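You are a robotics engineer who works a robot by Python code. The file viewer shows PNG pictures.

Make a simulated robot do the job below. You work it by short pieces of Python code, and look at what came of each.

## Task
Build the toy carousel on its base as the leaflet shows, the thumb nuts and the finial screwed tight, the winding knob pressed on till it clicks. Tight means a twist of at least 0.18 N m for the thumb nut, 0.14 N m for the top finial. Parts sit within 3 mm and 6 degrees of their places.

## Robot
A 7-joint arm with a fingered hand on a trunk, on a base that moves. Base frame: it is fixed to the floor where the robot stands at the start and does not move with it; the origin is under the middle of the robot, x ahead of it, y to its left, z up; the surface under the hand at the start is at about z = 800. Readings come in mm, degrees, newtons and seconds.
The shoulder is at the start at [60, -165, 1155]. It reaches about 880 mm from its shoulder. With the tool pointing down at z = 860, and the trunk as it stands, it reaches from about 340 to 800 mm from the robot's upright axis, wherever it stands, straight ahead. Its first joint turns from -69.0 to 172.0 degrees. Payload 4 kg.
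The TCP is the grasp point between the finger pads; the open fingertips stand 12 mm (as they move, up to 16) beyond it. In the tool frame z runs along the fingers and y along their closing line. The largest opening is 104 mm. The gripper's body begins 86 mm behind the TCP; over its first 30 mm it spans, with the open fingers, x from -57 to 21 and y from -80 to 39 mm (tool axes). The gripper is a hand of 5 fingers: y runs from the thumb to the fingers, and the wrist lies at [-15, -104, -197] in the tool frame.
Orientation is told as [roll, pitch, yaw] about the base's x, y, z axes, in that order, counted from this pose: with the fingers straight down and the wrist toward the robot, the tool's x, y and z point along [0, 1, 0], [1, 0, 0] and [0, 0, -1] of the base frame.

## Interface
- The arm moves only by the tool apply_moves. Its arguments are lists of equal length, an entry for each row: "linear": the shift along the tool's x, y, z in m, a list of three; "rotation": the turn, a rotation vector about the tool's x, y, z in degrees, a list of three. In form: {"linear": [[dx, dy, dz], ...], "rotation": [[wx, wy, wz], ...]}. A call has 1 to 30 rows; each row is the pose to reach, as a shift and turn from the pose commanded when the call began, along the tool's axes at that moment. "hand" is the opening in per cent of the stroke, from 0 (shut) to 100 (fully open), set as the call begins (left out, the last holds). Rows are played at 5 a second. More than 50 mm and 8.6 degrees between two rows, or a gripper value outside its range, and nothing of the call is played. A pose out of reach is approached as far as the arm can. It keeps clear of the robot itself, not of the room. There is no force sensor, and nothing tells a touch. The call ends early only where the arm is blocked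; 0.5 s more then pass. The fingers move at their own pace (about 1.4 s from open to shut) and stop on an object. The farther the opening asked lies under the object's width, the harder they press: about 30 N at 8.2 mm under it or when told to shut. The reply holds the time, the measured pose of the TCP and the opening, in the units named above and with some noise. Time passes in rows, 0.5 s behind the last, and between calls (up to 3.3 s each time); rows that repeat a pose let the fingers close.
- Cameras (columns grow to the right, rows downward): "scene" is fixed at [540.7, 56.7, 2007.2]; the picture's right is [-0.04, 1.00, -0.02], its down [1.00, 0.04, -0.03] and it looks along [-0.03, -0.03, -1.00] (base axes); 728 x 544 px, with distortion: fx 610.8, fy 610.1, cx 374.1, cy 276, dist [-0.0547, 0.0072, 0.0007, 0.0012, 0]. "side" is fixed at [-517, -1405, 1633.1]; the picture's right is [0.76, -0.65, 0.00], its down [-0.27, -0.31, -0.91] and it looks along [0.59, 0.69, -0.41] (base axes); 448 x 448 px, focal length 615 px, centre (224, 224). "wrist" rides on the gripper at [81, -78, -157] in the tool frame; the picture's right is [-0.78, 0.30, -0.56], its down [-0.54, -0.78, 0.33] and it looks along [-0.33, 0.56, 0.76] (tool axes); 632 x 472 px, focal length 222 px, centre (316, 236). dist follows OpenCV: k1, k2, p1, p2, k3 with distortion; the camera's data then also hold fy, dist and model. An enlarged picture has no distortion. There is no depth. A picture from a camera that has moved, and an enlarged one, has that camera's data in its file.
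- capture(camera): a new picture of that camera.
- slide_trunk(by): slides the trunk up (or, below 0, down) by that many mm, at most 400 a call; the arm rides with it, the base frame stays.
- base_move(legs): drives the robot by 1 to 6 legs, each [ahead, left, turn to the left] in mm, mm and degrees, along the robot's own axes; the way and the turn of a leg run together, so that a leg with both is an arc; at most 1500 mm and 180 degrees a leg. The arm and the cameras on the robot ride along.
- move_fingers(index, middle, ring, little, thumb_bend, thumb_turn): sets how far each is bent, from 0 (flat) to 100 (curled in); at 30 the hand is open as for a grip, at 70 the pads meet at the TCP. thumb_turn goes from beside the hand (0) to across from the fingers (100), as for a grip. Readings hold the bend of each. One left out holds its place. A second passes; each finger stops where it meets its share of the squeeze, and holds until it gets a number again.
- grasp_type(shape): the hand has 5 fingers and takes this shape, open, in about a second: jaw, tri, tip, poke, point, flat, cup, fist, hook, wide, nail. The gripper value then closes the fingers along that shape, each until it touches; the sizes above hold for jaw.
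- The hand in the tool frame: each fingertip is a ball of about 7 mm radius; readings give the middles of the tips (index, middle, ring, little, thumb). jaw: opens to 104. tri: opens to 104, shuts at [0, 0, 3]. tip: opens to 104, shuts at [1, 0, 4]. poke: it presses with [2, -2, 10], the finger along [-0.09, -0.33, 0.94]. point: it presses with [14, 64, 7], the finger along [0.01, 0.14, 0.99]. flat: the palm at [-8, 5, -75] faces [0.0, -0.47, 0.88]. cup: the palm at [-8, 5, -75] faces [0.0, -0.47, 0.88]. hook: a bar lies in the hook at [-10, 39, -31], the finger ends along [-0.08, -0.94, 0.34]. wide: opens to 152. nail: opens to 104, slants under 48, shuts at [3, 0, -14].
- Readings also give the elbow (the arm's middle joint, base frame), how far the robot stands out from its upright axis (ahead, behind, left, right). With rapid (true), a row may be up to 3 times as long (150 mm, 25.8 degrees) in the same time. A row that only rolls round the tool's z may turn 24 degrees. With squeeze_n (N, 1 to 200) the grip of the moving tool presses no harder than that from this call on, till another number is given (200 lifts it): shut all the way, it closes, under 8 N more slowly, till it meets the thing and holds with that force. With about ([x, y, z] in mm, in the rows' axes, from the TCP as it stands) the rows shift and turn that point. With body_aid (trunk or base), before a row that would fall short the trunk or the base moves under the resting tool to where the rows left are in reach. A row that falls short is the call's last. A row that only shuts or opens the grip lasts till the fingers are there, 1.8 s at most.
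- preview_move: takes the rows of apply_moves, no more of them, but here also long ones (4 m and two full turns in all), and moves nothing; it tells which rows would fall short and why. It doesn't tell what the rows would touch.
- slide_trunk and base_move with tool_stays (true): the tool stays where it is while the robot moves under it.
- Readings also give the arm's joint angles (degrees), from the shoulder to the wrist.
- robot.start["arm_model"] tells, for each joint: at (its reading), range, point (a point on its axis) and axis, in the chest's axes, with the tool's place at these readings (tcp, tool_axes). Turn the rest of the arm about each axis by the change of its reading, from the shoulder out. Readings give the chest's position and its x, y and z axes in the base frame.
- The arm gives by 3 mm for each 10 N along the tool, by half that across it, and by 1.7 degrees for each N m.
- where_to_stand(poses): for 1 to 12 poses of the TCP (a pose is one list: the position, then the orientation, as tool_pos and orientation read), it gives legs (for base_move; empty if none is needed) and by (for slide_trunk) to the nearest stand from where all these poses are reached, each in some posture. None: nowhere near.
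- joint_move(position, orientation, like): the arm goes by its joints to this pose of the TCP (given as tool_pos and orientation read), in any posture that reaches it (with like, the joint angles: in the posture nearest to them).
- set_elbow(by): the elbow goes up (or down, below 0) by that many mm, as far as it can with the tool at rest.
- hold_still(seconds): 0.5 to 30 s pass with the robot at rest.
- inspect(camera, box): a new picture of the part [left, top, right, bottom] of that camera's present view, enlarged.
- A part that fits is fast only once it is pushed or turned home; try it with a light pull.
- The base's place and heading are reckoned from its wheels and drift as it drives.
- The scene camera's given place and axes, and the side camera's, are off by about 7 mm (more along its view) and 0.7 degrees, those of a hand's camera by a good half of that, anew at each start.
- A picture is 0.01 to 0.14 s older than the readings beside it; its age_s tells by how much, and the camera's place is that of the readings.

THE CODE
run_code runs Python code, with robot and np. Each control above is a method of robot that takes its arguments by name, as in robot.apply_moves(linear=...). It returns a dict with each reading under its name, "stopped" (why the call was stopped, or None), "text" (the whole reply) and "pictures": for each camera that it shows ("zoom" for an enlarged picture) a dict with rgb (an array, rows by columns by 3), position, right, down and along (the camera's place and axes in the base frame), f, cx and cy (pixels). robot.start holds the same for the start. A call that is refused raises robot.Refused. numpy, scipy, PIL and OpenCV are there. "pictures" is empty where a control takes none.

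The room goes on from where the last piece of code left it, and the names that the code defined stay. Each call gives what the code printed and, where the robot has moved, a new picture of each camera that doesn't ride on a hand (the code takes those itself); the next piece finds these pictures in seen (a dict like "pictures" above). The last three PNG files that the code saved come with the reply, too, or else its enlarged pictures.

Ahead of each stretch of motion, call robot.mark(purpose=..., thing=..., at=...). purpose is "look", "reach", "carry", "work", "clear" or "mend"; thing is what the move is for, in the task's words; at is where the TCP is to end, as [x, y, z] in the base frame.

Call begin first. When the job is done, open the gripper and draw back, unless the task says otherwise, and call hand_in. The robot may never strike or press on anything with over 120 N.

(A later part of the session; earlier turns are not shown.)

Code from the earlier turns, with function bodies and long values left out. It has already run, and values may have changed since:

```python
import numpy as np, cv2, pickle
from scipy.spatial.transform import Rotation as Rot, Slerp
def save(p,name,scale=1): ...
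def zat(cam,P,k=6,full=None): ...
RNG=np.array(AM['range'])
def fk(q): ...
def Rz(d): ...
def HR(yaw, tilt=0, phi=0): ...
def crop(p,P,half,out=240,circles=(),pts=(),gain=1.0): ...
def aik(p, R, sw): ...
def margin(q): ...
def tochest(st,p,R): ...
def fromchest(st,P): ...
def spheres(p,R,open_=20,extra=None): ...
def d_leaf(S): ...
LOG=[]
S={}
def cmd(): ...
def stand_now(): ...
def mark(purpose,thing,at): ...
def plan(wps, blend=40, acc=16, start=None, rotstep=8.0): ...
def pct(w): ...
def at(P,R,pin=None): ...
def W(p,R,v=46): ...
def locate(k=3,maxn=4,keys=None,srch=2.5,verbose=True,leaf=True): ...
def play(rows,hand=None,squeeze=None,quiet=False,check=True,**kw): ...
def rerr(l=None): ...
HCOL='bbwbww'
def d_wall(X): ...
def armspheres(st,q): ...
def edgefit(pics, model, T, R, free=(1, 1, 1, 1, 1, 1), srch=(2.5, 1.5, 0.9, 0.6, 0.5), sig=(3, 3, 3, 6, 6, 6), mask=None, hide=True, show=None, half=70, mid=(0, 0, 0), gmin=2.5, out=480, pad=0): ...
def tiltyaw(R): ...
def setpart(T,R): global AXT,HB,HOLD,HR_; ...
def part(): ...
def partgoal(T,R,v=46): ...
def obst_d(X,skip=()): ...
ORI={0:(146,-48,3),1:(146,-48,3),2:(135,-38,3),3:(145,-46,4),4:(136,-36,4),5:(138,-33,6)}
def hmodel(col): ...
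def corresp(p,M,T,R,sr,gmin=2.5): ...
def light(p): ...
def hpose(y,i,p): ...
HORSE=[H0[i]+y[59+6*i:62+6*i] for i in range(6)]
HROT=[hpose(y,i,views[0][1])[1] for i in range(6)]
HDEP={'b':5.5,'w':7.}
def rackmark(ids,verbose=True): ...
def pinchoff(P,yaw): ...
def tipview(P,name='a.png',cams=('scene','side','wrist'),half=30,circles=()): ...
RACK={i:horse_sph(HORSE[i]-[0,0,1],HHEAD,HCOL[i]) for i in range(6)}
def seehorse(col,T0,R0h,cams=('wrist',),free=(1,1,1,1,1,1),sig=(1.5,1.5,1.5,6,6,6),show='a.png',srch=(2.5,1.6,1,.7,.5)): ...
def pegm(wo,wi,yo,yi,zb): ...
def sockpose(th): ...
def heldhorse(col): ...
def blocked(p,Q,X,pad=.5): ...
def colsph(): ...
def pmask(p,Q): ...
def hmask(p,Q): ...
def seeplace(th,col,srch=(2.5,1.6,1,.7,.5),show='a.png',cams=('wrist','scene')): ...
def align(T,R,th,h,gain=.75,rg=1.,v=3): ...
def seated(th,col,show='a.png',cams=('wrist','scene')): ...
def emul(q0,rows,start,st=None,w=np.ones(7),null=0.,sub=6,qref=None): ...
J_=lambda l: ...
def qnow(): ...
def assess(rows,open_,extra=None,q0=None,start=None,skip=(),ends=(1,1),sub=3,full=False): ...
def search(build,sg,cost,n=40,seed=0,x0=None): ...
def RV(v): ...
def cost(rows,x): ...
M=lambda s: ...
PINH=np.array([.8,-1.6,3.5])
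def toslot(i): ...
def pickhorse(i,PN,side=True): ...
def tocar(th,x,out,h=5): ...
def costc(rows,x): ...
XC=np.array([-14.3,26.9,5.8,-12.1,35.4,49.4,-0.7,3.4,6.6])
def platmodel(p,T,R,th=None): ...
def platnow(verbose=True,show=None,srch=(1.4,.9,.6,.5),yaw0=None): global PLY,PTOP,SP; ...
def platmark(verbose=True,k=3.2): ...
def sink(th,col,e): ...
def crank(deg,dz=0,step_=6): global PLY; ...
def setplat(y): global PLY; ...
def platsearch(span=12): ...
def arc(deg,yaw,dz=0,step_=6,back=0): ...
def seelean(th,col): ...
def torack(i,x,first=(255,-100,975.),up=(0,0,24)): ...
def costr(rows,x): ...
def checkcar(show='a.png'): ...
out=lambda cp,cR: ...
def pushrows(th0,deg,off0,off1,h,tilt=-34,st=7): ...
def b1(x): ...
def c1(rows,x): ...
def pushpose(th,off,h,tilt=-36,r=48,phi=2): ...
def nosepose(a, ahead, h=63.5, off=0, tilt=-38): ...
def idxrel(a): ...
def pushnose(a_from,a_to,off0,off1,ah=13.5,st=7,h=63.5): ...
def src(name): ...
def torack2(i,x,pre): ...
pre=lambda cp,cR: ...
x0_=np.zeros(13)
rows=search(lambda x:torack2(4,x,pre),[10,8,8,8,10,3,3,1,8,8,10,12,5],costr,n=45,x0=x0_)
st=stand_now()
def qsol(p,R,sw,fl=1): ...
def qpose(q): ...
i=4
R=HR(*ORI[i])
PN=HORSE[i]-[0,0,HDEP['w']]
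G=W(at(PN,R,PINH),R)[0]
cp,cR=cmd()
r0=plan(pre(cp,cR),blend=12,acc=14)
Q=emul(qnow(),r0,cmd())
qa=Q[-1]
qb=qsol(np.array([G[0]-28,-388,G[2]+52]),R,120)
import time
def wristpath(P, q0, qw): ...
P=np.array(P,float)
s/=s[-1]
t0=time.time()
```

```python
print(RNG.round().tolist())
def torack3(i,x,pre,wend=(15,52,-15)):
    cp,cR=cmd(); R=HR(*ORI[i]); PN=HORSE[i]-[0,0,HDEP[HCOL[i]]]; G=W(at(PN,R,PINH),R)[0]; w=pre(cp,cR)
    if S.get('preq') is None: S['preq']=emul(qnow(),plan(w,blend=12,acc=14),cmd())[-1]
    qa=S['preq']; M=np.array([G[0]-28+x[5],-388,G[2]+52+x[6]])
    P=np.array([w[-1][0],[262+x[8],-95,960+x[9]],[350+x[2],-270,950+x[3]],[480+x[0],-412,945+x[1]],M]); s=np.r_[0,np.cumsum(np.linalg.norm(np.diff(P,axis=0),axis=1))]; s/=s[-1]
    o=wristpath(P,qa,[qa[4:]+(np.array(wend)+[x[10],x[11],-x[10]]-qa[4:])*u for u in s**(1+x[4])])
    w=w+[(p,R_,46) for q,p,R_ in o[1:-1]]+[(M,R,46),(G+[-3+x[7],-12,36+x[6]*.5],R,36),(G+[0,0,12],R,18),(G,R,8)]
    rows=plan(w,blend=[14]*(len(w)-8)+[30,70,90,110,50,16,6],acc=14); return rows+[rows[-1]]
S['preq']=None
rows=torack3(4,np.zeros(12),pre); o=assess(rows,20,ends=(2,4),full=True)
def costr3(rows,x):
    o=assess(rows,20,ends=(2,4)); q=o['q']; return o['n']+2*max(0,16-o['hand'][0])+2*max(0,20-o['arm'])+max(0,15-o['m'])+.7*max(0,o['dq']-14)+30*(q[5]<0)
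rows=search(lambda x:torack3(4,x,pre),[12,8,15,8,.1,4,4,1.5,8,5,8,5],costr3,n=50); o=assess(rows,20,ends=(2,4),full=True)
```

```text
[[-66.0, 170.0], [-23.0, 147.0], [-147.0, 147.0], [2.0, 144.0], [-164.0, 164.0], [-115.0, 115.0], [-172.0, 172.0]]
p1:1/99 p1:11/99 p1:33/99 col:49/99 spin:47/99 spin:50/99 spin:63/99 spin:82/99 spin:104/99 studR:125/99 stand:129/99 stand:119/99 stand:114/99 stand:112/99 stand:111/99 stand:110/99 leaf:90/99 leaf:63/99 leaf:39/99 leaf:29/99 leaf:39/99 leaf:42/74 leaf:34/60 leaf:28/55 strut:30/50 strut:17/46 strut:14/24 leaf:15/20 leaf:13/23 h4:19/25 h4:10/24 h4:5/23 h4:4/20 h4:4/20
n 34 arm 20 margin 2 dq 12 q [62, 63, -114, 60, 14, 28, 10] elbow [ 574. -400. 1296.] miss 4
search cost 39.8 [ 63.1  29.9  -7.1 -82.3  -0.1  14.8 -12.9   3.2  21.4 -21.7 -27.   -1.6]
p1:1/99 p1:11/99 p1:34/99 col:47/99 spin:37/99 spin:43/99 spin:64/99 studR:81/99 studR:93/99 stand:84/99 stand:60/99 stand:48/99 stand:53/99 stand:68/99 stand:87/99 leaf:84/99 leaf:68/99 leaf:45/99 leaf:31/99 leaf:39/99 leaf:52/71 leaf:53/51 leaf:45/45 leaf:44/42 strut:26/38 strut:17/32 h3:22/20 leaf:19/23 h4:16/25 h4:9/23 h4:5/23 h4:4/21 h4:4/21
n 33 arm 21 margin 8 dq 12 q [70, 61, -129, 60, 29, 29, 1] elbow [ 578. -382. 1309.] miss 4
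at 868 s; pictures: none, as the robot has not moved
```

```python
for x in ([35,0,70,-20,0,10,-8,2,25,-5,-15,0],[50,0,90,-15,0,12,-10,3,30,-5,-15,0]):
    rows=torack3(4,np.array(x,float),pre); o=assess(rows,20,ends=(2,4),full=True)
def costr4(rows,x): return costr3(rows,x)+.05*max(0,-x[3]-25)+.05*max(0,-x[9]-10)
rows=search(lambda x:torack3(4,x,pre),[10,6,10,6,.08,3,3,1,6,4,6,4],costr4,n=50,x0=x); o=assess(rows,20,ends=(2,4),full=True)
```

```text
p1:1/99 p1:11/99 p1:32/99 col:47/99 spin:39/99 spin:42/99 spin:61/99 spin:84/99 studR:108/99 deck:125/99 stand:113/99 stand:102/99 stand:98/99 leaf:97/99 leaf:80/99 leaf:75/99 leaf:53/99 leaf:35/99 leaf:30/99 leaf:42/99 leaf:51/67 leaf:45/52 leaf:38/48 strut:37/44 strut:22/41 strut:16/28 leaf:22/20 leaf:17/24 h4:17/26 h4:9/24 h4:5/23 h4:4/20 h4:4/20
n 33 arm 20 margin 6 dq 14 q [62, 63, -114, 60, 14, 28, 10] elbow [ 574. -401. 1296.] miss 4
p1:0/99 p1:10/99 p1:31/99 col:47/99 spin:38/99 spin:40/99 spin:59/99 spin:83/99 studR:109/99 deck:125/99 stand:118/99 stand:108/99 stand:102/99 leaf:88/99 leaf:69/99 leaf:67/99 leaf:48/99 leaf:32/99 leaf:32/99 leaf:44/96 leaf:53/65 leaf:47/50 leaf:41/46 strut:37/43 strut:23/40 strut:17/29 leaf:24/21 leaf:19/25 h4:16/26 h4:9/25 h4:5/23 h4:4/20 h4:4/20
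n 33 arm 20 margin 7 dq 15 q [62, 63, -113, 60, 13, 28, 11] elbow [ 574. -402. 1295.] miss 4
search cost 39.6 [ 60.9  -4.3  88.9 -33.1  -0.   10.1 -10.1   4.8  40.4 -12.  -28.2  -6. ]
p1:1/99 p1:11/99 p1:33/99 col:46/99 spin:33/99 spin:39/99 spin:64/99 p0:92/99 deck:109/99 stand:113/99 stand:99/99 stand:89/99 stand:86/99 leaf:67/99 leaf:58/99 leaf:48/99 leaf:30/99 leaf:29/99 leaf:40/99 leaf:51/70 leaf:47/52 leaf:40/47 strut:40/43 strut:23/40 strut:17/31 h3:23/22 leaf:20/26 h4:16/28 h4:9/25 h4:5/23 h4:4/19 h4:4/19
n 32 arm 20 margin 8 dq 13 q [61, 63, -113, 60, 12, 28, 11] elbow [ 574. -403. 1294.] miss 4
at 868 s; pictures: none, as the robot has not moved
```

```python
i=4; R=HR(*ORI[i]); PN=HORSE[i]-[0,0,HDEP['w']]; G=W(at(PN,R,PINH),R)[0]; THING='horse'
mark('clear','platform',rows[2][0]); play(rows[:3],quiet=True)
mark('reach','horse',G); play(rows[3:-4],hand=pct(20)); rest=rows[-4:]
locate(leaf=False,verbose=False); rackmark([3,4,5]); print(pinchoff(PN,ORI[i][0]).round(1)); checkcar('c.png'); tipview(PN,half=45)
save(crop(zat('side',np.array([660,-200,1000.]),3),np.array([660,-200,1000.]),200,700,gain=1.2),'b.png')
```

```text
t 874.3 p [ 733.5 -113.8  913.1] err [ 1.1 -0.8  0.5] [ 0.  -0.  -0.2] w 18.7 q [63, 70, -108, 68, -1, 26, 20] 
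  rack seen [(3, [1.3, 0.0, -3.7], (229, 0.69)), (4, [0.8, 0.0, -2.7], (237, 0.73)), (5, [0.7, 0.0, -2.7], (218, 0.64))] err [-1.1 -0.6  2.5]
[-9.9  9.  30. ]
  platform [311.69  40.7  864.6 ] 152.4 [('scene', 136, 0.87)] [0.06 0.07 0.19]
  horse 0 b at 332: top [0.1 0.3] collar [0.1 0.7] tilt [ 0.  -0.3] yaw 0.6 [('scene', 220, 0.77)]
  horse 2 w at 32: top [-0.2  0.6] collar [-0.1  0.6] tilt [-0.1 -0.1] yaw 0.6 [('scene', 245, 0.76)]
  horse 1 b at 92: top [-0.1  0.3] collar [-0.5  0.6] tilt [ 0.3 -0.3] yaw -0.1 [('scene', 225, 0.74)]
at 874 s; pictures: scene, side, c.png, a.png, b.png
```

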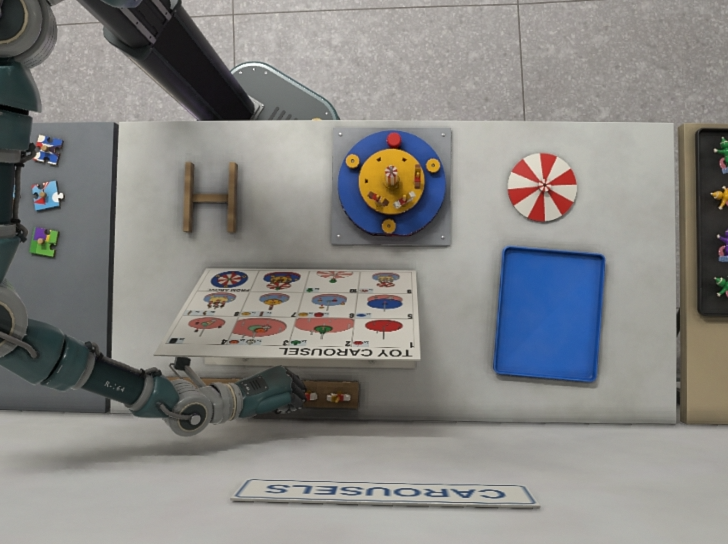

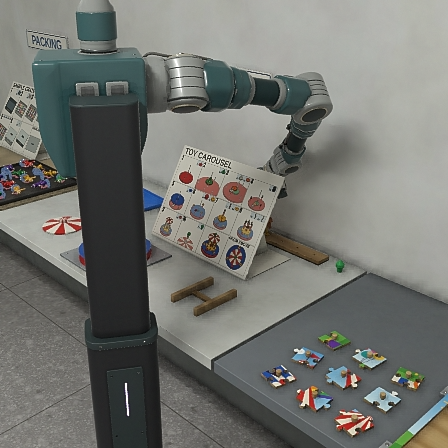

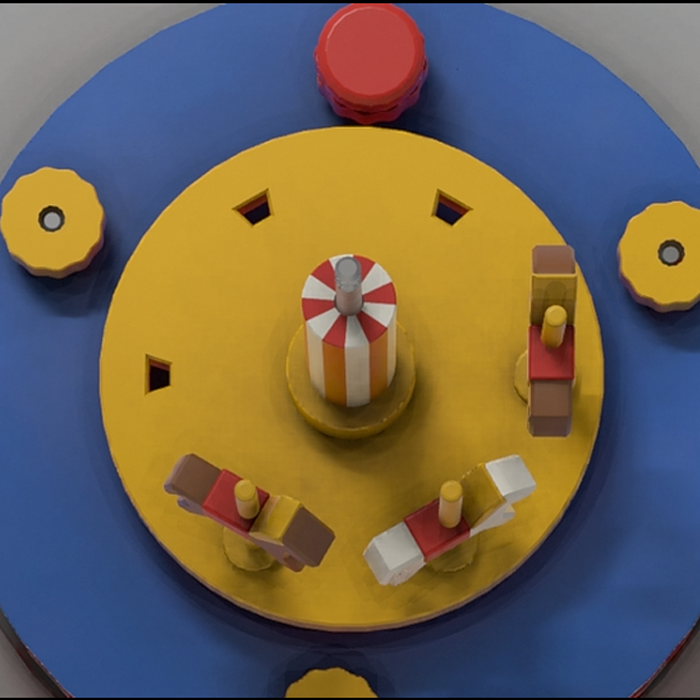

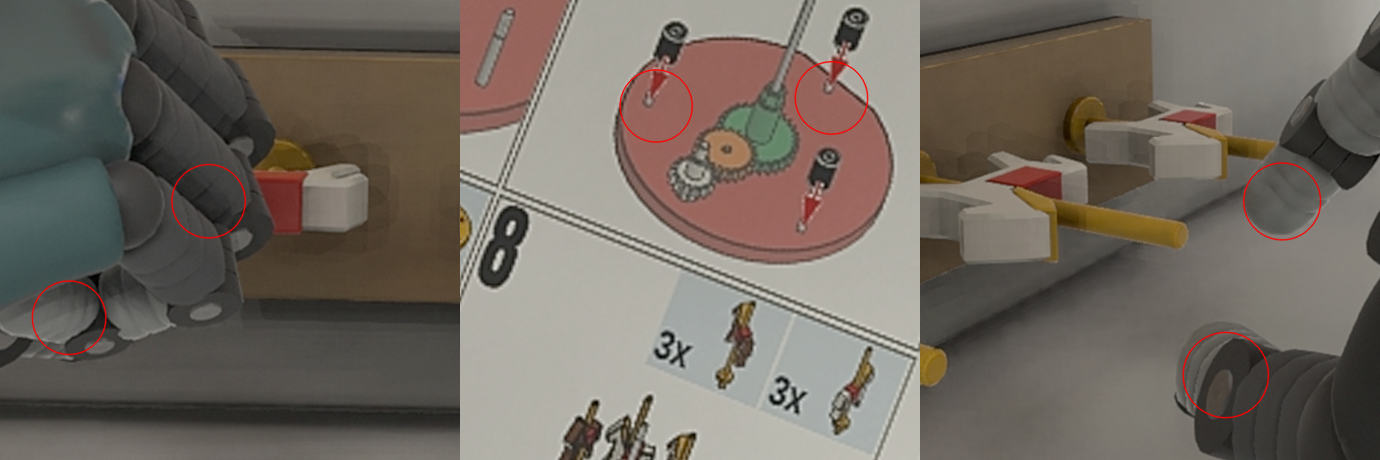

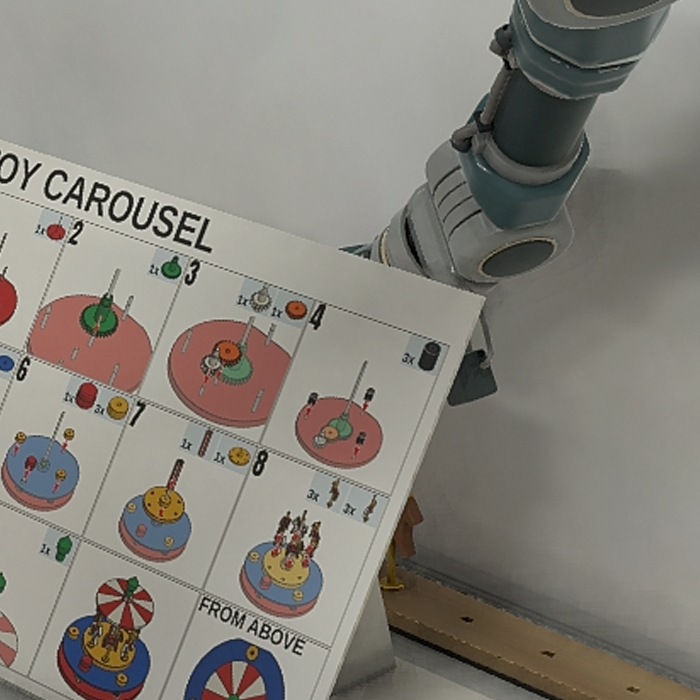

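```python
print(rerr()); S['bias']=(np.array([-1.,-.6,2.2]),np.eye(3))
G=W(at(PN,R,PINH),R)[0]; rows=plan([(G+[0,0,12],R,14),(G,R,8)],blend=[6],acc=10); rows+=[rows[-1]]; assess(rows,20,ends=(0,1),full=True)
mark('reach','horse',G); play(rows)
locate(leaf=False,verbose=False); rackmark([4,5]); print(pinchoff(PN,ORI[i][0]).round(1)); tipview(PN,cams=('scene','wrist'))
```

```text
(array([-1.1, -0.6,  2.5]), array([-0.02, -0.09, -0.03]))
h4:12/27 h4:8/27 h4:5/26 h4:4/23 h4:4/23
n 5 arm 24 margin 39 dq 2 q [58, 65, -105, 62, 3, 27, 17] elbow [ 577. -417. 1290.] miss 7
t 876.1 p [ 732.1 -100.3  884.6] err [ 0.7 -0.6  1.6] [-0.1 -0.2 -0.2] w 18.7 q [57, 64, -105, 62, 3, 27, 17] 
  rack seen [(4, [0.2, 0.0, -3.0], (240, 0.74)), (5, [0.0, 0.0, -0.3], (115, 0.51))] err [-0.8 -1.   3.2]
[-0.4  0.1  1. ]
at 876 s; pictures: scene, side, a.png
```

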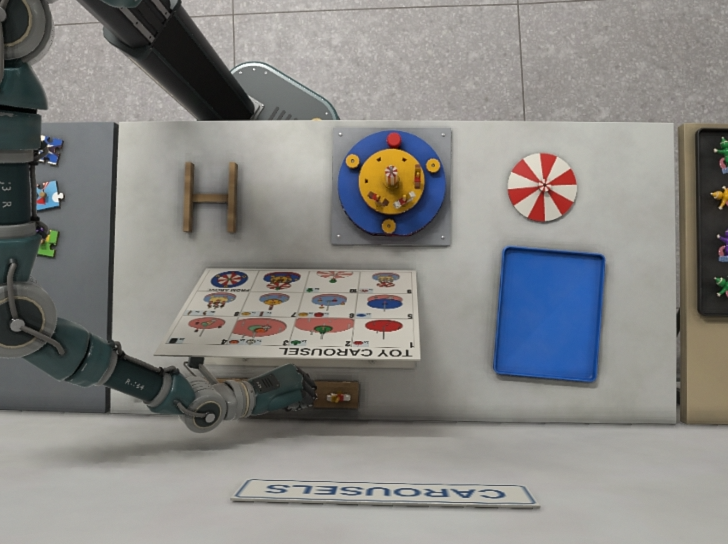

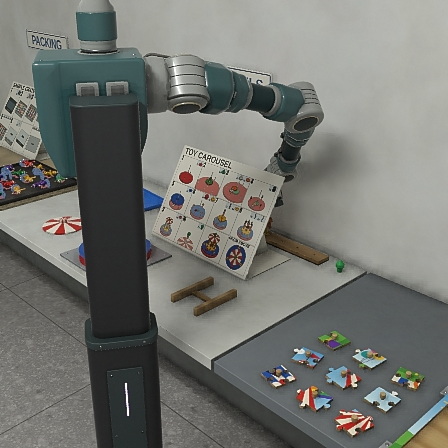

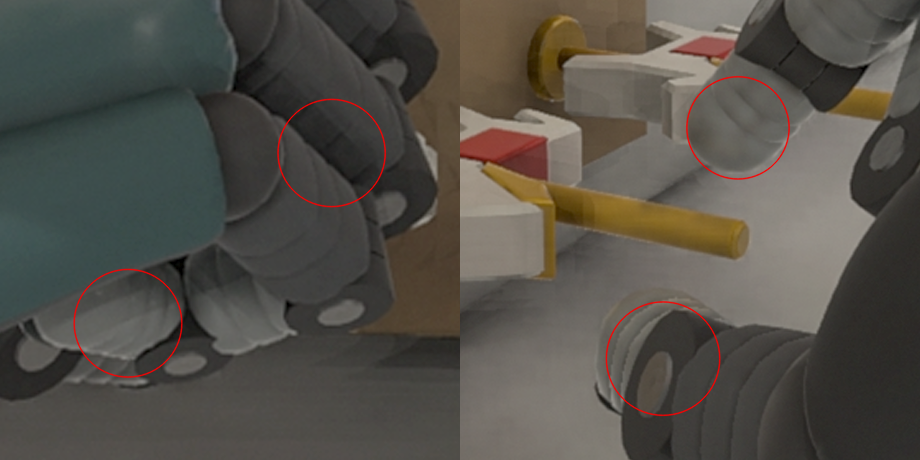

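```python
rackmark([4]); print(pinchoff(PN,ORI[i][0]).round(1))
pickhorse(4,PN,side=False)
```

```text
rack seen [(4, [-0.0, 0.0, 0.2], (245, 0.75))] err [-0.7 -0.8  2.8]
[-0.4 -0.   0.7]
gripped [-0.4  1.2  0.1] (array([-0.5,  1.3]), -89.9) [('wrist', 229, 0.71), ('scene', 0, 0)] [[1.2, 5.4, 4.4], [0.4, -8.2, 3.6]] pole off the pinch [-0.4  0.8  0.3] depth 6.8
lifted [ 1.7  1.  21.8] slid [ 1.3 -0.4  0.5] (array([1.1, 5.1]), -100.3) [('wrist', 132, 0.5), ('scene', 0, 0)] [[1.2, 5.4, 4.4], [0.4, -8.2, 3.6]]
at 880 s; pictures: scene, side, b.png, a.png
```

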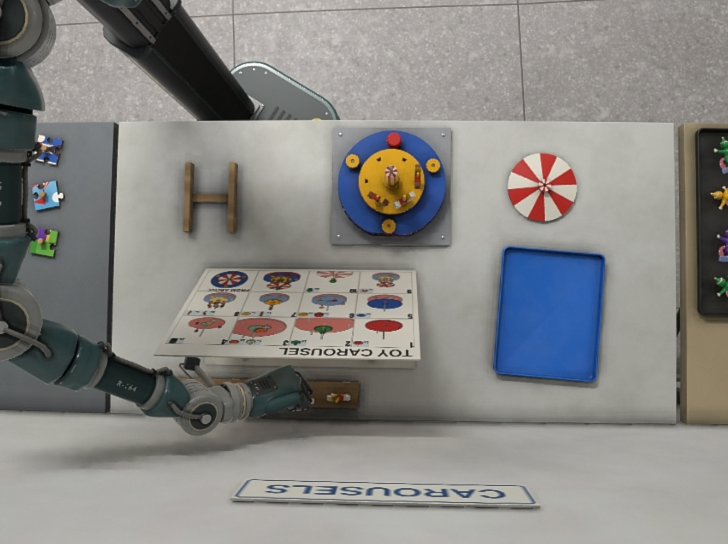

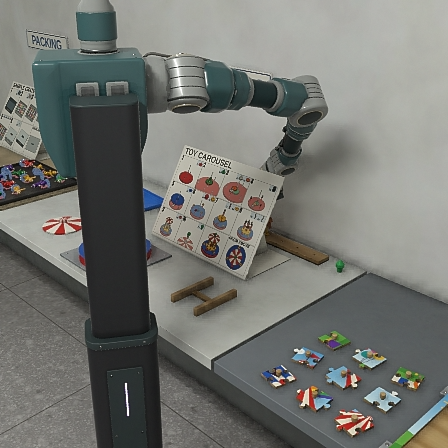

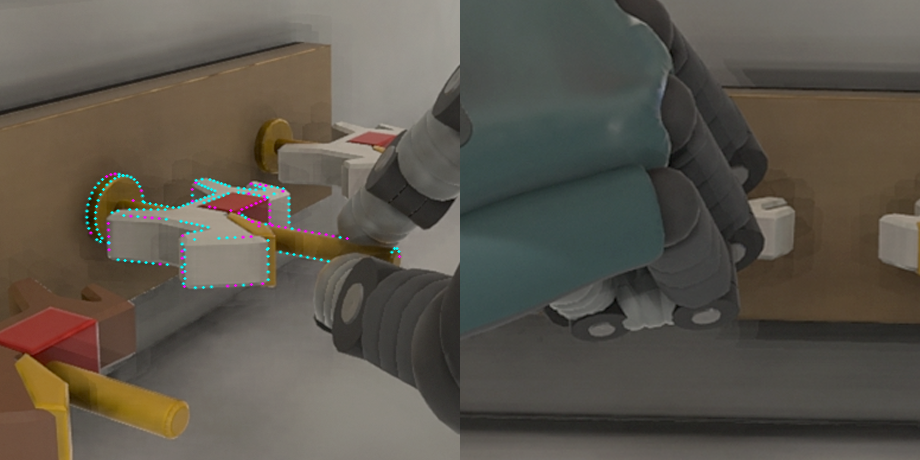

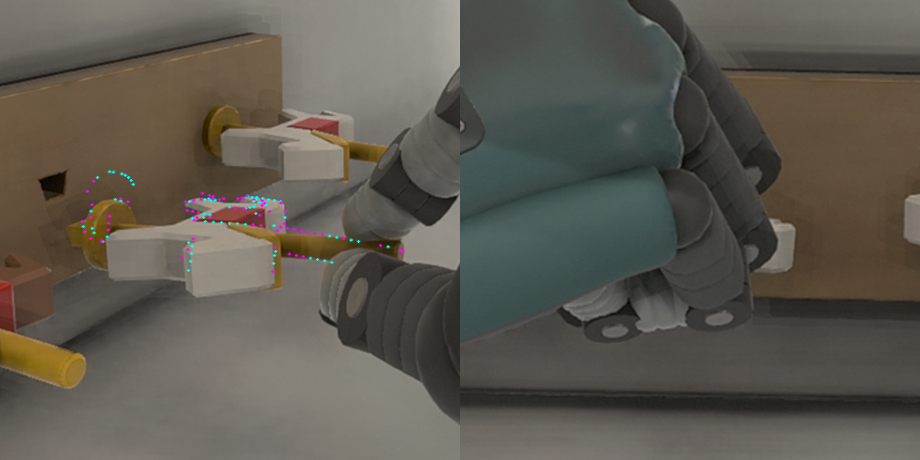

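```python
print(src('seehorse'))
def refit(col,T0,R0h,cams=('wrist',),span=9,stp=4.5,show='a.png',mask=None):
    z=[zat(c,T0+R0h@[0,0,-42],3.6 if c=='wrist' else 6) for c in cams]; res=[]
    for ax in np.arange(-span,span+.1,stp):
        for ay in np.arange(-span,span+.1,stp):
            Rr=RV([ax,ay,0])@R0h; Tt=T0+R0h@[0,0,-6]+Rr@[0,0,6]
            f=edgefit(z[:1],hmodel(col),Tt,Rr,sig=(1,1,1,6,6,6),srch=(3,2,1.3,.8,.5),pad=-1,mask=mask); res.append((f[3][0][1]*f[3][0][2],f))
    res.sort(key=lambda r:-r[0])
    for s,f in res[:4]: print(round(s),(f[0]-T0).round(1),tiltyaw(f[1]),f[3])
    f=res[0][1]; return edgefit(z,hmodel(col),f[0],f[1],sig=(1,1,1,6,6,6),srch=(1.3,.8,.5),pad=-1,show=show,mid=(0,0,-42),half=50,out=600,mask=mask)
T0,_=part(); T,R,sd,info=refit('w',T0,HROT[4]); print(T-HORSE[4],tiltyaw(R),sd,info)
```

```text
None
166 [-1.5 -0.1  0. ] (array([-5.4,  5.4]), -91.4) [('wrist', 213, 0.78)]
165 [-1.3  0.4 -0.3] (array([-5.2,  5.6]), -91.4) [('wrist', 212, 0.78)]
165 [-1.3  0.3 -0.3] (array([-5.3,  5.5]), -91.4) [('wrist', 212, 0.78)]
165 [-1.4  0.3 -0.2] (array([-5.3,  5.5]), -91.4) [('wrist', 209, 0.79)]
[-0.19  0.87 21.79] (array([-5.4,  5.3]), -91.4) [0.26 0.56 0.38 0.25 0.17 0.26] [('wrist', 211, 0.8)]
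at 880 s; pictures: a.png
```

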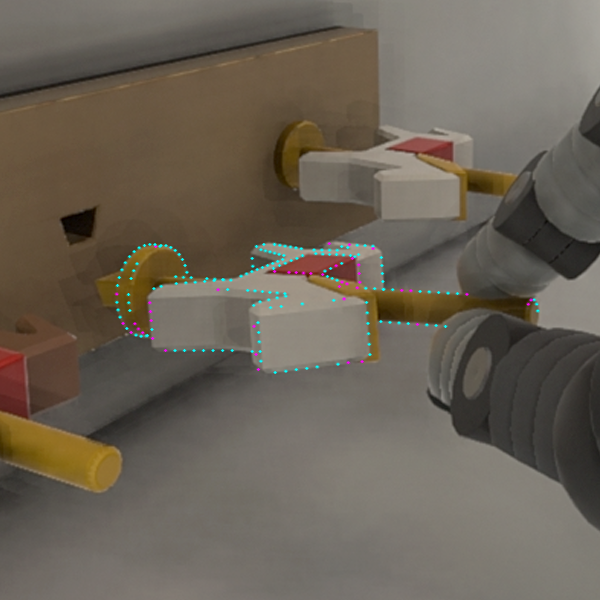

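```python
setpart(T,R); print(RACK.keys()); S['inhand']='w'; EX=heldhorse('w'); th=152
print(sockpose(th),XC.round(1))
S['bias']=(np.array([0,0,0.]),np.eye(3))
print(src('partgoal'),src('sockpose'))
out=lambda cp,cR:[(cp+[-2,0,66],cR,30),(cp+[-10,-70,74],cR,36),(cp+[-14,-150,70],cR,40)]
rows=tocar(th,XC,out); o=assess(rows,4,EX,ends=(1,5),full=True)
```

```text
dict_keys([3, 5])
(array([269.15,  62.94, 852.6 ]), 152.4) [-14.3  26.9   5.8 -12.1  35.4  49.4  -0.7   3.4   6.6]
None None
h3:18/27 leaf:13/29 leaf:-1/33 leaf:-10/38 leaf:-3/42 leaf:17/44 leaf:14/46 leaf:14/47 leaf:19/48 leaf:39/51 leaf:58/71 leaf:54/99 leaf:61/99 leaf:65/99 leaf:69/99 leaf:70/99 leaf:75/99 stand:69/99 stand:65/99 stand:62/99 stand:65/99 table:77/99 table:76/99 deck:69/99 deck:50/99 deck:42/99 plat:26/99 col:22/99 col:8/99 plat:21/99 plat:20/99 plat:14/99 plat:8/99 plat:3/99 plat:3/99 plat:3/99
n 36 arm 28 margin 0 dq 69 q [67, 18, -119, 108, 0, -78, 64] elbow [ 474. -171. 1245.] miss 6
at 880 s; pictures: none, as the robot has not moved
```

```python
cp,cR=cmd(); print(rerr(),cp.round(1))
S['bias']=(np.array([-.7,-.8,2.5]),np.eye(3))
def clr(p,R_,ex=EX,op=4):
    d=obst_d(spheres(p+S['bias'][0],R_,op,ex)); return {k:round(v) for k,v in sorted(d.items(),key=lambda kv:kv[1])[:4]}
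for d in ([0,0,0],[0,0,40],[0,0,70],[10,0,70],[20,0,70],[10,-64,74],[20,-64,74],[22,-64,0],[26,-64,0],[-24,-64,0],[26,-64,20],[26,-30,10]):
    print(d,clr(cp+d,cR),'yaw+8',clr(cp+d,Rz(8)@cR))
```

```text
(array([-0.5,  0. ,  2.6]), array([ 0.09, -0.2 ,  0.06])) [ 731.6 -100.3  904.7]
[0, 0, 0] {'h3': 17, 'h5': 26, 'table': 26, 'leaf': 27} yaw+8 {'h3': 18, 'wall': 19, 'h5': 25, 'table': 26}
[0, 0, 40] {'leaf': 7, 'h3': 33, 'wall': 35, 'strut': 38} yaw+8 {'wall': 19, 'leaf': 28, 'h3': 34, 'h5': 41}
[0, 0, 70] {'leaf': -5, 'wall': 35, 'h3': 50, 'strut': 51} yaw+8 {'wall': 19, 'leaf': 19, 'h3': 51, 'h5': 57}
[10, 0, 70] {'leaf': 5, 'wall': 25, 'h3': 51, 'strut': 57} yaw+8 {'wall': 9, 'leaf': 29, 'h3': 53, 'h5': 59}
[20, 0, 70] {'leaf': 15, 'wall': 15, 'h3': 54, 'h5': 62} yaw+8 {'wall': -1, 'leaf': 39, 'h3': 56, 'h5': 61}
[10, -64, 74] {'leaf': 10, 'h3': 19, 'wall': 28, 'strut': 60} yaw+8 {'wall': 12, 'h3': 20, 'leaf': 35, 'strut': 58}
[20, -64, 74] {'wall': 18, 'leaf': 18, 'h3': 26, 'strut': 68} yaw+8 {'wall': 2, 'h3': 26, 'leaf': 44, 'strut': 67}
[22, -64, 0] {'h3': 11, 'wall': 16, 'table': 26, 'leaf': 47} yaw+8 {'wall': 0, 'h3': 11, 'table': 26, 'strut': 54}
[26, -64, 0] {'wall': 12, 'h3': 13, 'table': 26, 'leaf': 51} yaw+8 {'wall': -4, 'h3': 13, 'table': 26, 'strut': 58}
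[-24, -64, 0] {'h3': 8, 'leaf': 11, 'strut': 17, 'table': 26} yaw+8 {'h3': 8, 'strut': 19, 'table': 26, 'leaf': 29}
[26, -64, 20] {'wall': 12, 'h3': 17, 'leaf': 41, 'table': 46} yaw+8 {'wall': -4, 'h3': 17, 'table': 46, 'strut': 61}
[26, -30, 10] {'wall': 10, 'h3': 18, 'table': 36, 'leaf': 43} yaw+8 {'wall': -6, 'h3': 19, 'table': 36, 'h5': 61}
at 880 s; pictures: none, as the robot has not moved
```

```python
from scipy.optimize import minimize
def bestpose(p,R_,ex=EX,op=4,wz=.15,x0=np.zeros(5)):
    def f(x):
        d=obst_d(spheres(p+[x[0],0,x[1]]+S['bias'][0],RV(x[2:5])@R_,op,ex)); v=np.array(list(d.values())); return 4*np.log(np.exp(-v/4).sum())+.02*(x[2:5]**2).sum()+.002*x[0]**2+wz*.05*x[1]**2
    r=minimize(f,x0,method='Powell',options=dict(xtol=.3,ftol=.003,maxfev=300)); x=r.x; return x,clr(p+[x[0],0,x[1]],RV(x[2:5])@R_,ex,op)
for d in ([0,0,40],[0,-10,68],[0,-40,74],[0,-64,74],[0,-110,70],[0,-160,60],[-5,-220,55]):
    x,c=bestpose(cp+d,cR); print(d,x.round(1),c)
```

```text
[0, 0, 40] [ 0.5 -1.8 10.6 -2.3  3.6] {'leaf': 33, 'wall': 33, 'h5': 35, 'h3': 40}
[0, -10, 68] [ -5.5 -13.1  15.   -5.    7.6] {'wall': 36, 'leaf': 37, 'h5': 46, 'h3': 47}
[0, -40, 74] [  8.7  13.6 -10.3  -0.5  -0.9] {'leaf': 29, 'wall': 30, 'h3': 33, 'strut': 86}
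[0, -64, 74] [ 7.1 11.6 12.7 -1.4  2.2] {'h3': 30, 'wall': 30, 'leaf': 31, 'strut': 52}
[0, -110, 70] [ 7.2 -5.4 -0.7 -0.1 -0.9] {'wall': 34, 'leaf': 35, 'h3': 40, 'strut': 41}
[0, -160, 60] [  1.8 -15.3   6.   -0.7   0.8] {'leaf': 41, 'wall': 41, 'strut': 49, 'h3': 62}
[-5, -220, 55] [  5.4 -17.6   4.1  -0.3  -0.1] {'leaf': 44, 'wall': 45, 'table': 63, 'strut': 89}
at 880 s; pictures: none, as the robot has not moved
```

```python
def tocar3(th,x,out,h=5,wend=None,bias_out=None):
    K,a=sockpose(th); b=S['bias']; S['bias']=(BCAR,np.eye(3)); g_=partgoal(K+[0,0,82+h],Rz(a+90)); S['bias']=b; cp,cR=cmd(); G=g_[0]; u=Rz(a)@[1,0,0]; f=Rz(a+90)@[1,0,0]
    w=out(cp,cR)
    if S.get('preq') is None: S['preq']=emul(qnow(),plan(w,blend=12,acc=14),cmd())[-1]
    qa=S['preq']; qe=qsol(G,g_[1],70,0); A=G+u*APP[0]+f*APP[1]+[0,0,APP[2]]
    P=np.array([w[-1][0],[520+x[0],-412,950+x[1]],[420+x[2],-270,950+x[3]],[VIA[0]+x[5],VIA[1],VIA[2]+x[6]],A]); s=np.r_[0,np.cumsum(np.linalg.norm(np.diff(P,axis=0),axis=1))]; s/=s[-1]
    o=wristpath(P,qa,[qa[4:]+(qe[4:]+[x[7],x[8],-x[7]]-qa[4:])*v for v in s**(1+x[4])])
    w=w+[(p,R_,46) for q,p,R_ in o[1:-1]]+[(A,g_[1],36),(G,g_[1],9)]
    rows=plan(w,blend=[16]*(len(w)-6)+[60,100,100,70,12],acc=12); return rows+[rows[-1]]*2
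BCAR=np.array([0,0,0.]); APP=(16,8,18); VIA=(262,-70,958)
Ro=RV([11,-1.5,3])
out=lambda cp,cR:[(cp+[2,0,40],Ro@cR,22),(cp+[5,-12,76],Ro@cR,30),(cp+[6,-80,80],RV([10,-1.5,2])@cR,36),(cp+[2,-165,52],RV([6,-1,1])@cR,42),(np.array([715,-408,955.]),cR,44)]
S['preq']=None; rows=tocar3(th,np.zeros(9),out); print(S['preq'].round()); o=assess(rows,4,EX,ends=(1,5),full=True)
```

```text
[  44.   99. -110.   77.   21.   48.  -12.]
h3:20/25 h5:30/21 leaf:28/18 leaf:17/17 leaf:20/19 h3:25/21 leaf:34/24 leaf:36/28 leaf:32/35 leaf:40/42 leaf:55/58 leaf:57/90 leaf:45/99 leaf:44/99 leaf:52/99 leaf:63/99 stand:58/99 stand:53/99 stand:53/99 stand:53/99 stand:55/99 stand:73/99 table:76/99 studR:62/99 studR:38/99 studR:32/99 plat:25/99 knob:23/99 plat:22/99 plat:17/99 p1:10/99 plat:5/99 plat:5/99 plat:5/99
n 34 arm 18 margin 7 dq 19 q [57, 22, -108, 108, -5, -78, 53] elbow [ 477. -209. 1203.] miss 6
at 880 s; pictures: none, as the robot has not moved
```

```python
def outx(x):
    Ro=RV([8+x[0],-1.5+x[1],3+x[2]])
    return lambda cp,cR:[(cp+[2+x[3],0,40],Ro@cR,22),(cp+[5+x[4],-14+x[6],74],Ro@cR,30),(cp+[6+x[5],-84,78],RV([7+x[0]*.7,-1.5+x[1],2+x[2]*.7])@cR,36),(cp+[2,-165,52],RV([4,-1,1])@cR,42),(np.array([715,-408,955.]),cR,44)]
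def coste(rows,x):
    o=assess(rows[:10],4,EX,ends=(1,0)); return -min(o['hand'][0],26)-min(o['arm'],26)
XE=None
def bld(x):
    global XE; return plan(outx(x)(cp,cR),blend=16,acc=12)
rng=np.random.default_rng(1); best=(coste(bld(np.zeros(7)),0),np.zeros(7))
for k in range(90):
    y=best[1]+rng.normal(size=7)*np.array([2,1.5,1.2,2,2,2,4])*(1 if k<50 else .5); c=coste(bld(y),y)
    if c<best[0]: best=(c,y)
print(best); out=outx(best[1]); S['preq']=None
def costc3(rows,x):
    o=assess(rows,4,EX,ends=(10,5)); return o['n']+2*max(0,20-o['hand'][0])+max(0,10-o['m'])+.5*max(0,o['dq']-16)+30*(o['q'][5]>0)+.03*max(0,-x[3]-10)
rows=search(lambda x:tocar3(th,x,out),[12,5,12,5,.08,6,4,6,4],costc3,n=30); o=assess(rows,4,EX,ends=(1,5),full=True)
```

```text
(np.float64(-49.55567364153204), array([  6.86,  -2.46,  -1.78,   4.06,   1.04,   4.79, -22.23]))
search cost 33.0 [-15.6   2.1  54.8  -4.7  -0.   19.9  -0.1  12.2  10.4]
h3:20/26 h5:28/25 wall:25/25 leaf:23/26 wall:25/26 wall:26/26 wall:34/27 leaf:34/30 leaf:32/37 leaf:45/45 leaf:58/69 leaf:51/99 leaf:43/99 leaf:52/99 leaf:62/99 leaf:53/99 leaf:49/99 stand:50/99 stand:50/99 stand:54/99 stand:68/99 table:75/99 deck:66/99 studR:43/99 studR:32/99 plat:25/99 plat:24/99 plat:23/99 plat:17/99 p1:11/99 plat:5/99 plat:5/99 plat:5/99
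n 33 arm 25 margin 10 dq 16 q [54, 23, -104, 108, -6, -77, 50] elbow [ 476. -220. 1191.] miss 6
at 880 s; pictures: none, as the robot has not moved
```

```python
mark('carry','horse',rows[-1][0]); play(rows[:10],quiet=True) if 0 else None
play(rows)
T,R,e,a,dy=seeplace(th,'w',srch=(5,4,3,2,1.3,.8,.5))
```

```text
t 886.7 p [257.4  38.9 954.9] err [0.2 2.6 0.3] [ 0.1  0.1 -0.2] w 0.2 q [53, 28, -103, 115, -5, -75, 46] 
t 888.2 p [266.6  64.3 937.5] err [-0.8  0.7  1.3] [-0.3  0.1 -0. ] w 0.2 q [51, 24, -101, 107, -8, -76, 48] 
peg-socket [ 1.11 -0.95  5.51] (wrist only [ 0.6 -1.4  5.9] ) top [-1.8  0.7 13.9] tilt [-2.   1.2] yaw off -3.2 slid [-0.3  0.  -0.9] [('wrist', 214, 0.68), ('scene', 164, 0.68)] plat 152.3 [311.7  40.7] err [-1.5  0.8  1.4] [[1.2, 5.4, 4.4], [0.6, -8.6, 3.6]]
at 888 s; pictures: scene, side, a.png
```

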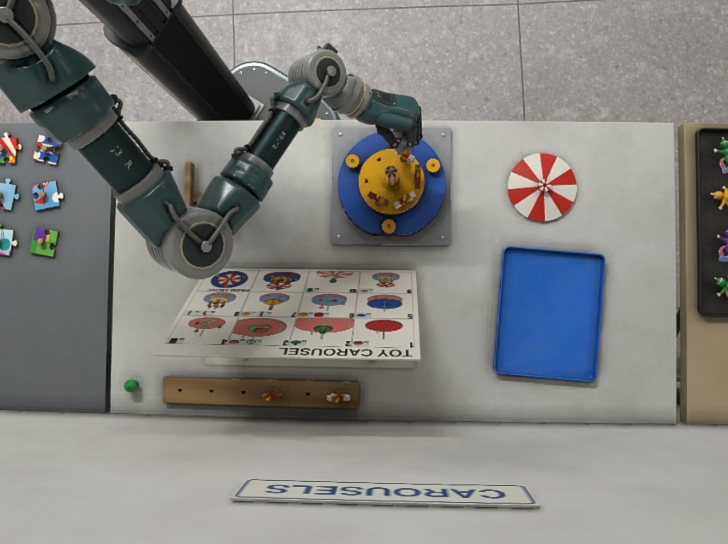

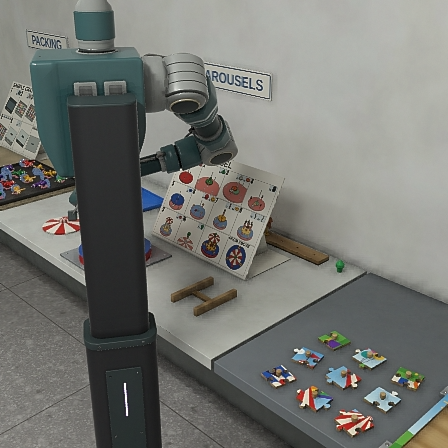

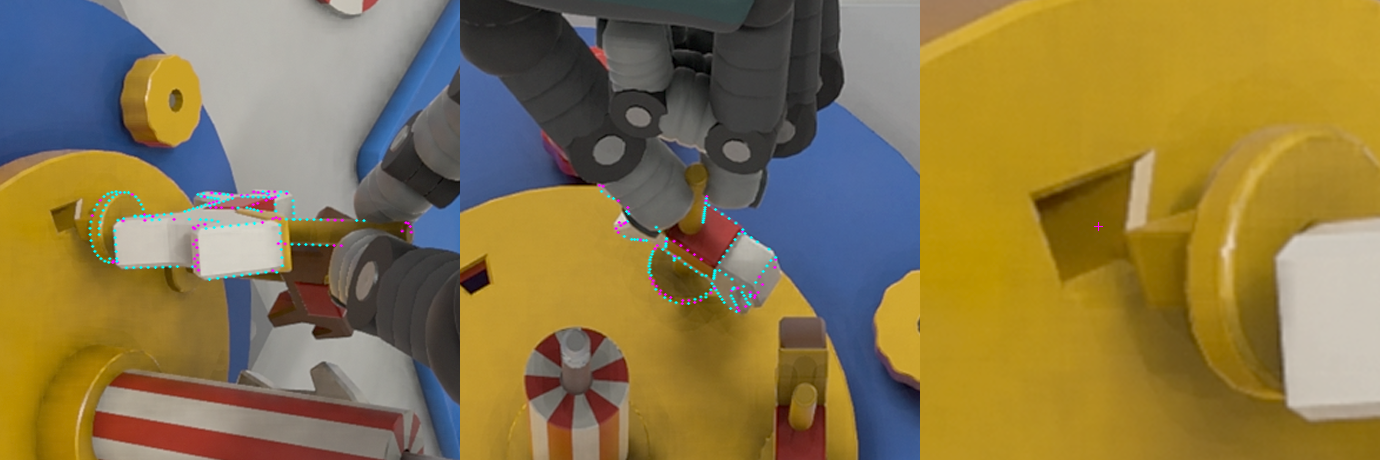

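```python
align(T,R,th,2.5); T,R,e,a,dy=seeplace(th,'w')
```

```text
peg-socket [-1.29  0.5   2.75] (wrist only [-1.1  0.7  2.4] ) top [ 0.3 -0.1 11.2] tilt [ 1.1 -0.4] yaw off 8.3 slid [-0.2 -0.8  0.7] [('wrist', 230, 0.75), ('scene', 157, 0.64)] plat 152.3 [311.7  40.7] err [-0.6  1.3  0.9] [[1.9, 6.0, 3.6], [-0.2, -10.2, 3.6]]
at 889 s; pictures: scene, side, a.png
```

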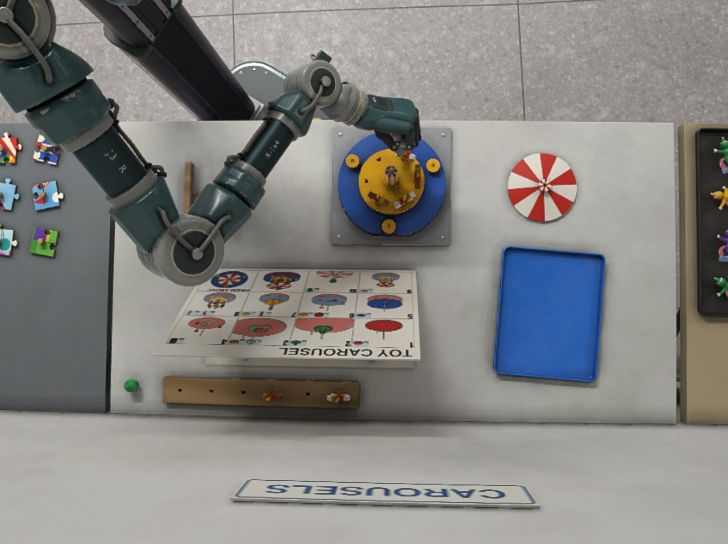

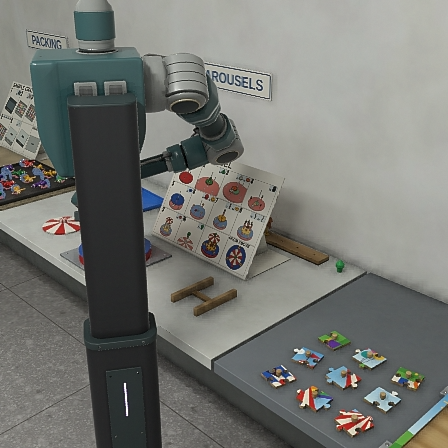

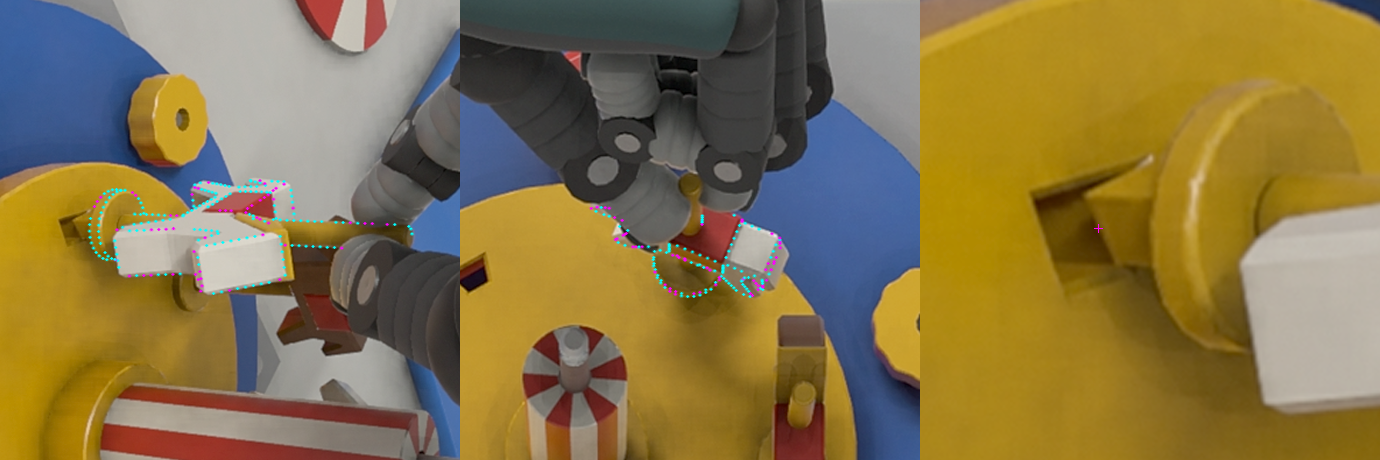

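```python
align(T,R,th,2.3,gain=.6,rg=.85); T,R,e,a,dy=seeplace(th,'w',srch=(4,2.5,1.6,1,.7,.5))
```

```text
peg-socket [0.63 0.03 0.85] (wrist only [ 0.2 -0.5  1.3] ) top [-0.4 -0.1  9.3] tilt [-0.7 -0.1] yaw off -2.2 slid [ 0.1  0.1 -1. ] [('wrist', 222, 0.74), ('scene', 163, 0.66)] plat 152.3 [311.7  40.7] err [-1.4  1.2  0.4] [[1.3, 6.1, 5.0], [1.3, -10.1, 2.8]]
at 891 s; pictures: scene, side, a.png
```

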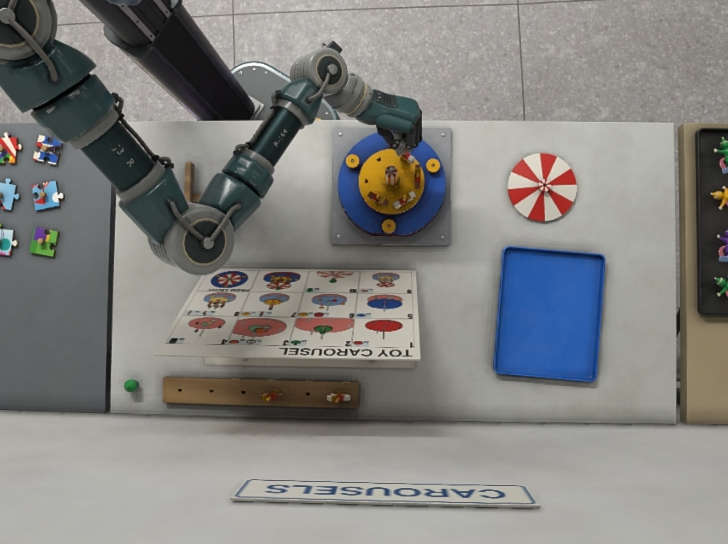

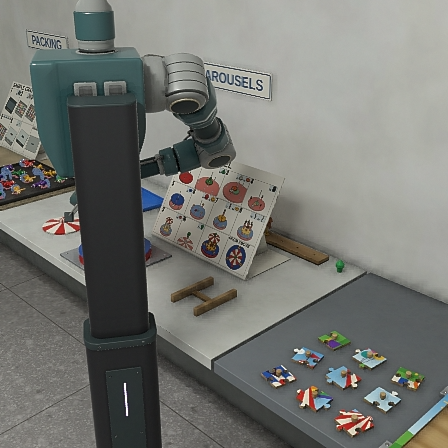

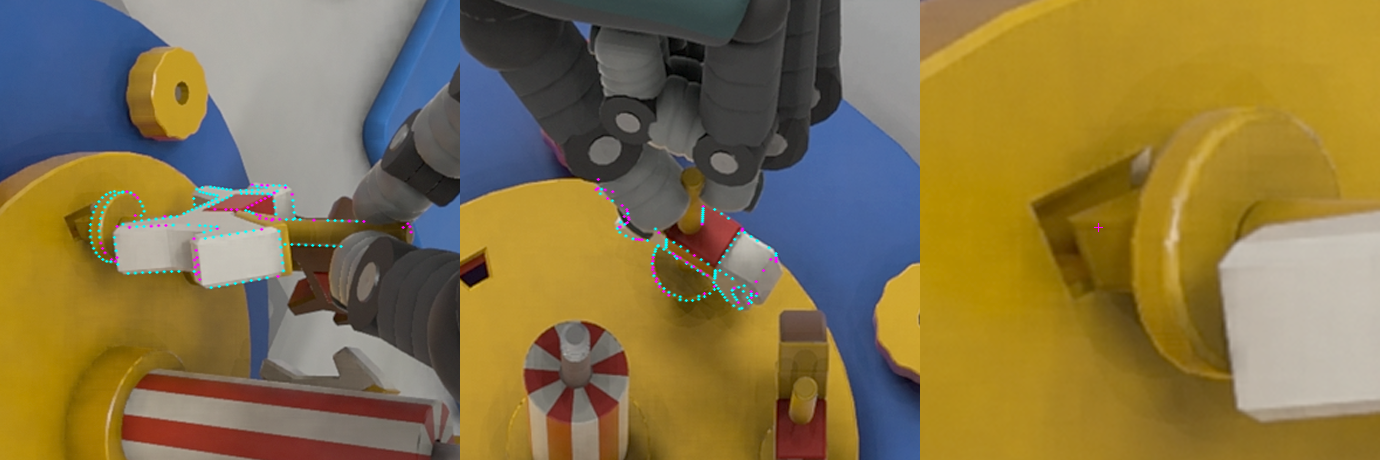

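```python
T,R,e,a,dy=sink(th,'w',e)
```

```text
peg-socket [-0.1  -0.38 -2.69] (wrist only [-0.1 -0.4 -2.7] ) top [-0.9 -0.8  5.8] tilt [-0.5 -0.3] yaw off -2.6 slid [0.1 0.2 0.2] [('wrist', 226, 0.76), ('scene', 157, 0.7)] plat 152.4 [311.7  40.7] err [-1.5  0.2  0.8] [[1.3, 6.1, 5.0], [1.3, -10.1, 2.8]]
peg-socket [ 0.01 -0.07 -8.59] (wrist only [ 0.3  0.1 -8.9] ) top [-0.3  0.5 -0.1] tilt [-0.2  0.4] yaw off -2.7 slid [-0.3 -0.2  0.4] [('wrist', 229, 0.75), ('scene', 159, 0.74)] plat 152.6 [311.7  40.6] err [-1.2  1.3  0.9] [[1.3, 6.1, 5.0], [1.3, -10.1, 2.8]]
at 893 s; pictures: scene, side, a.png
```

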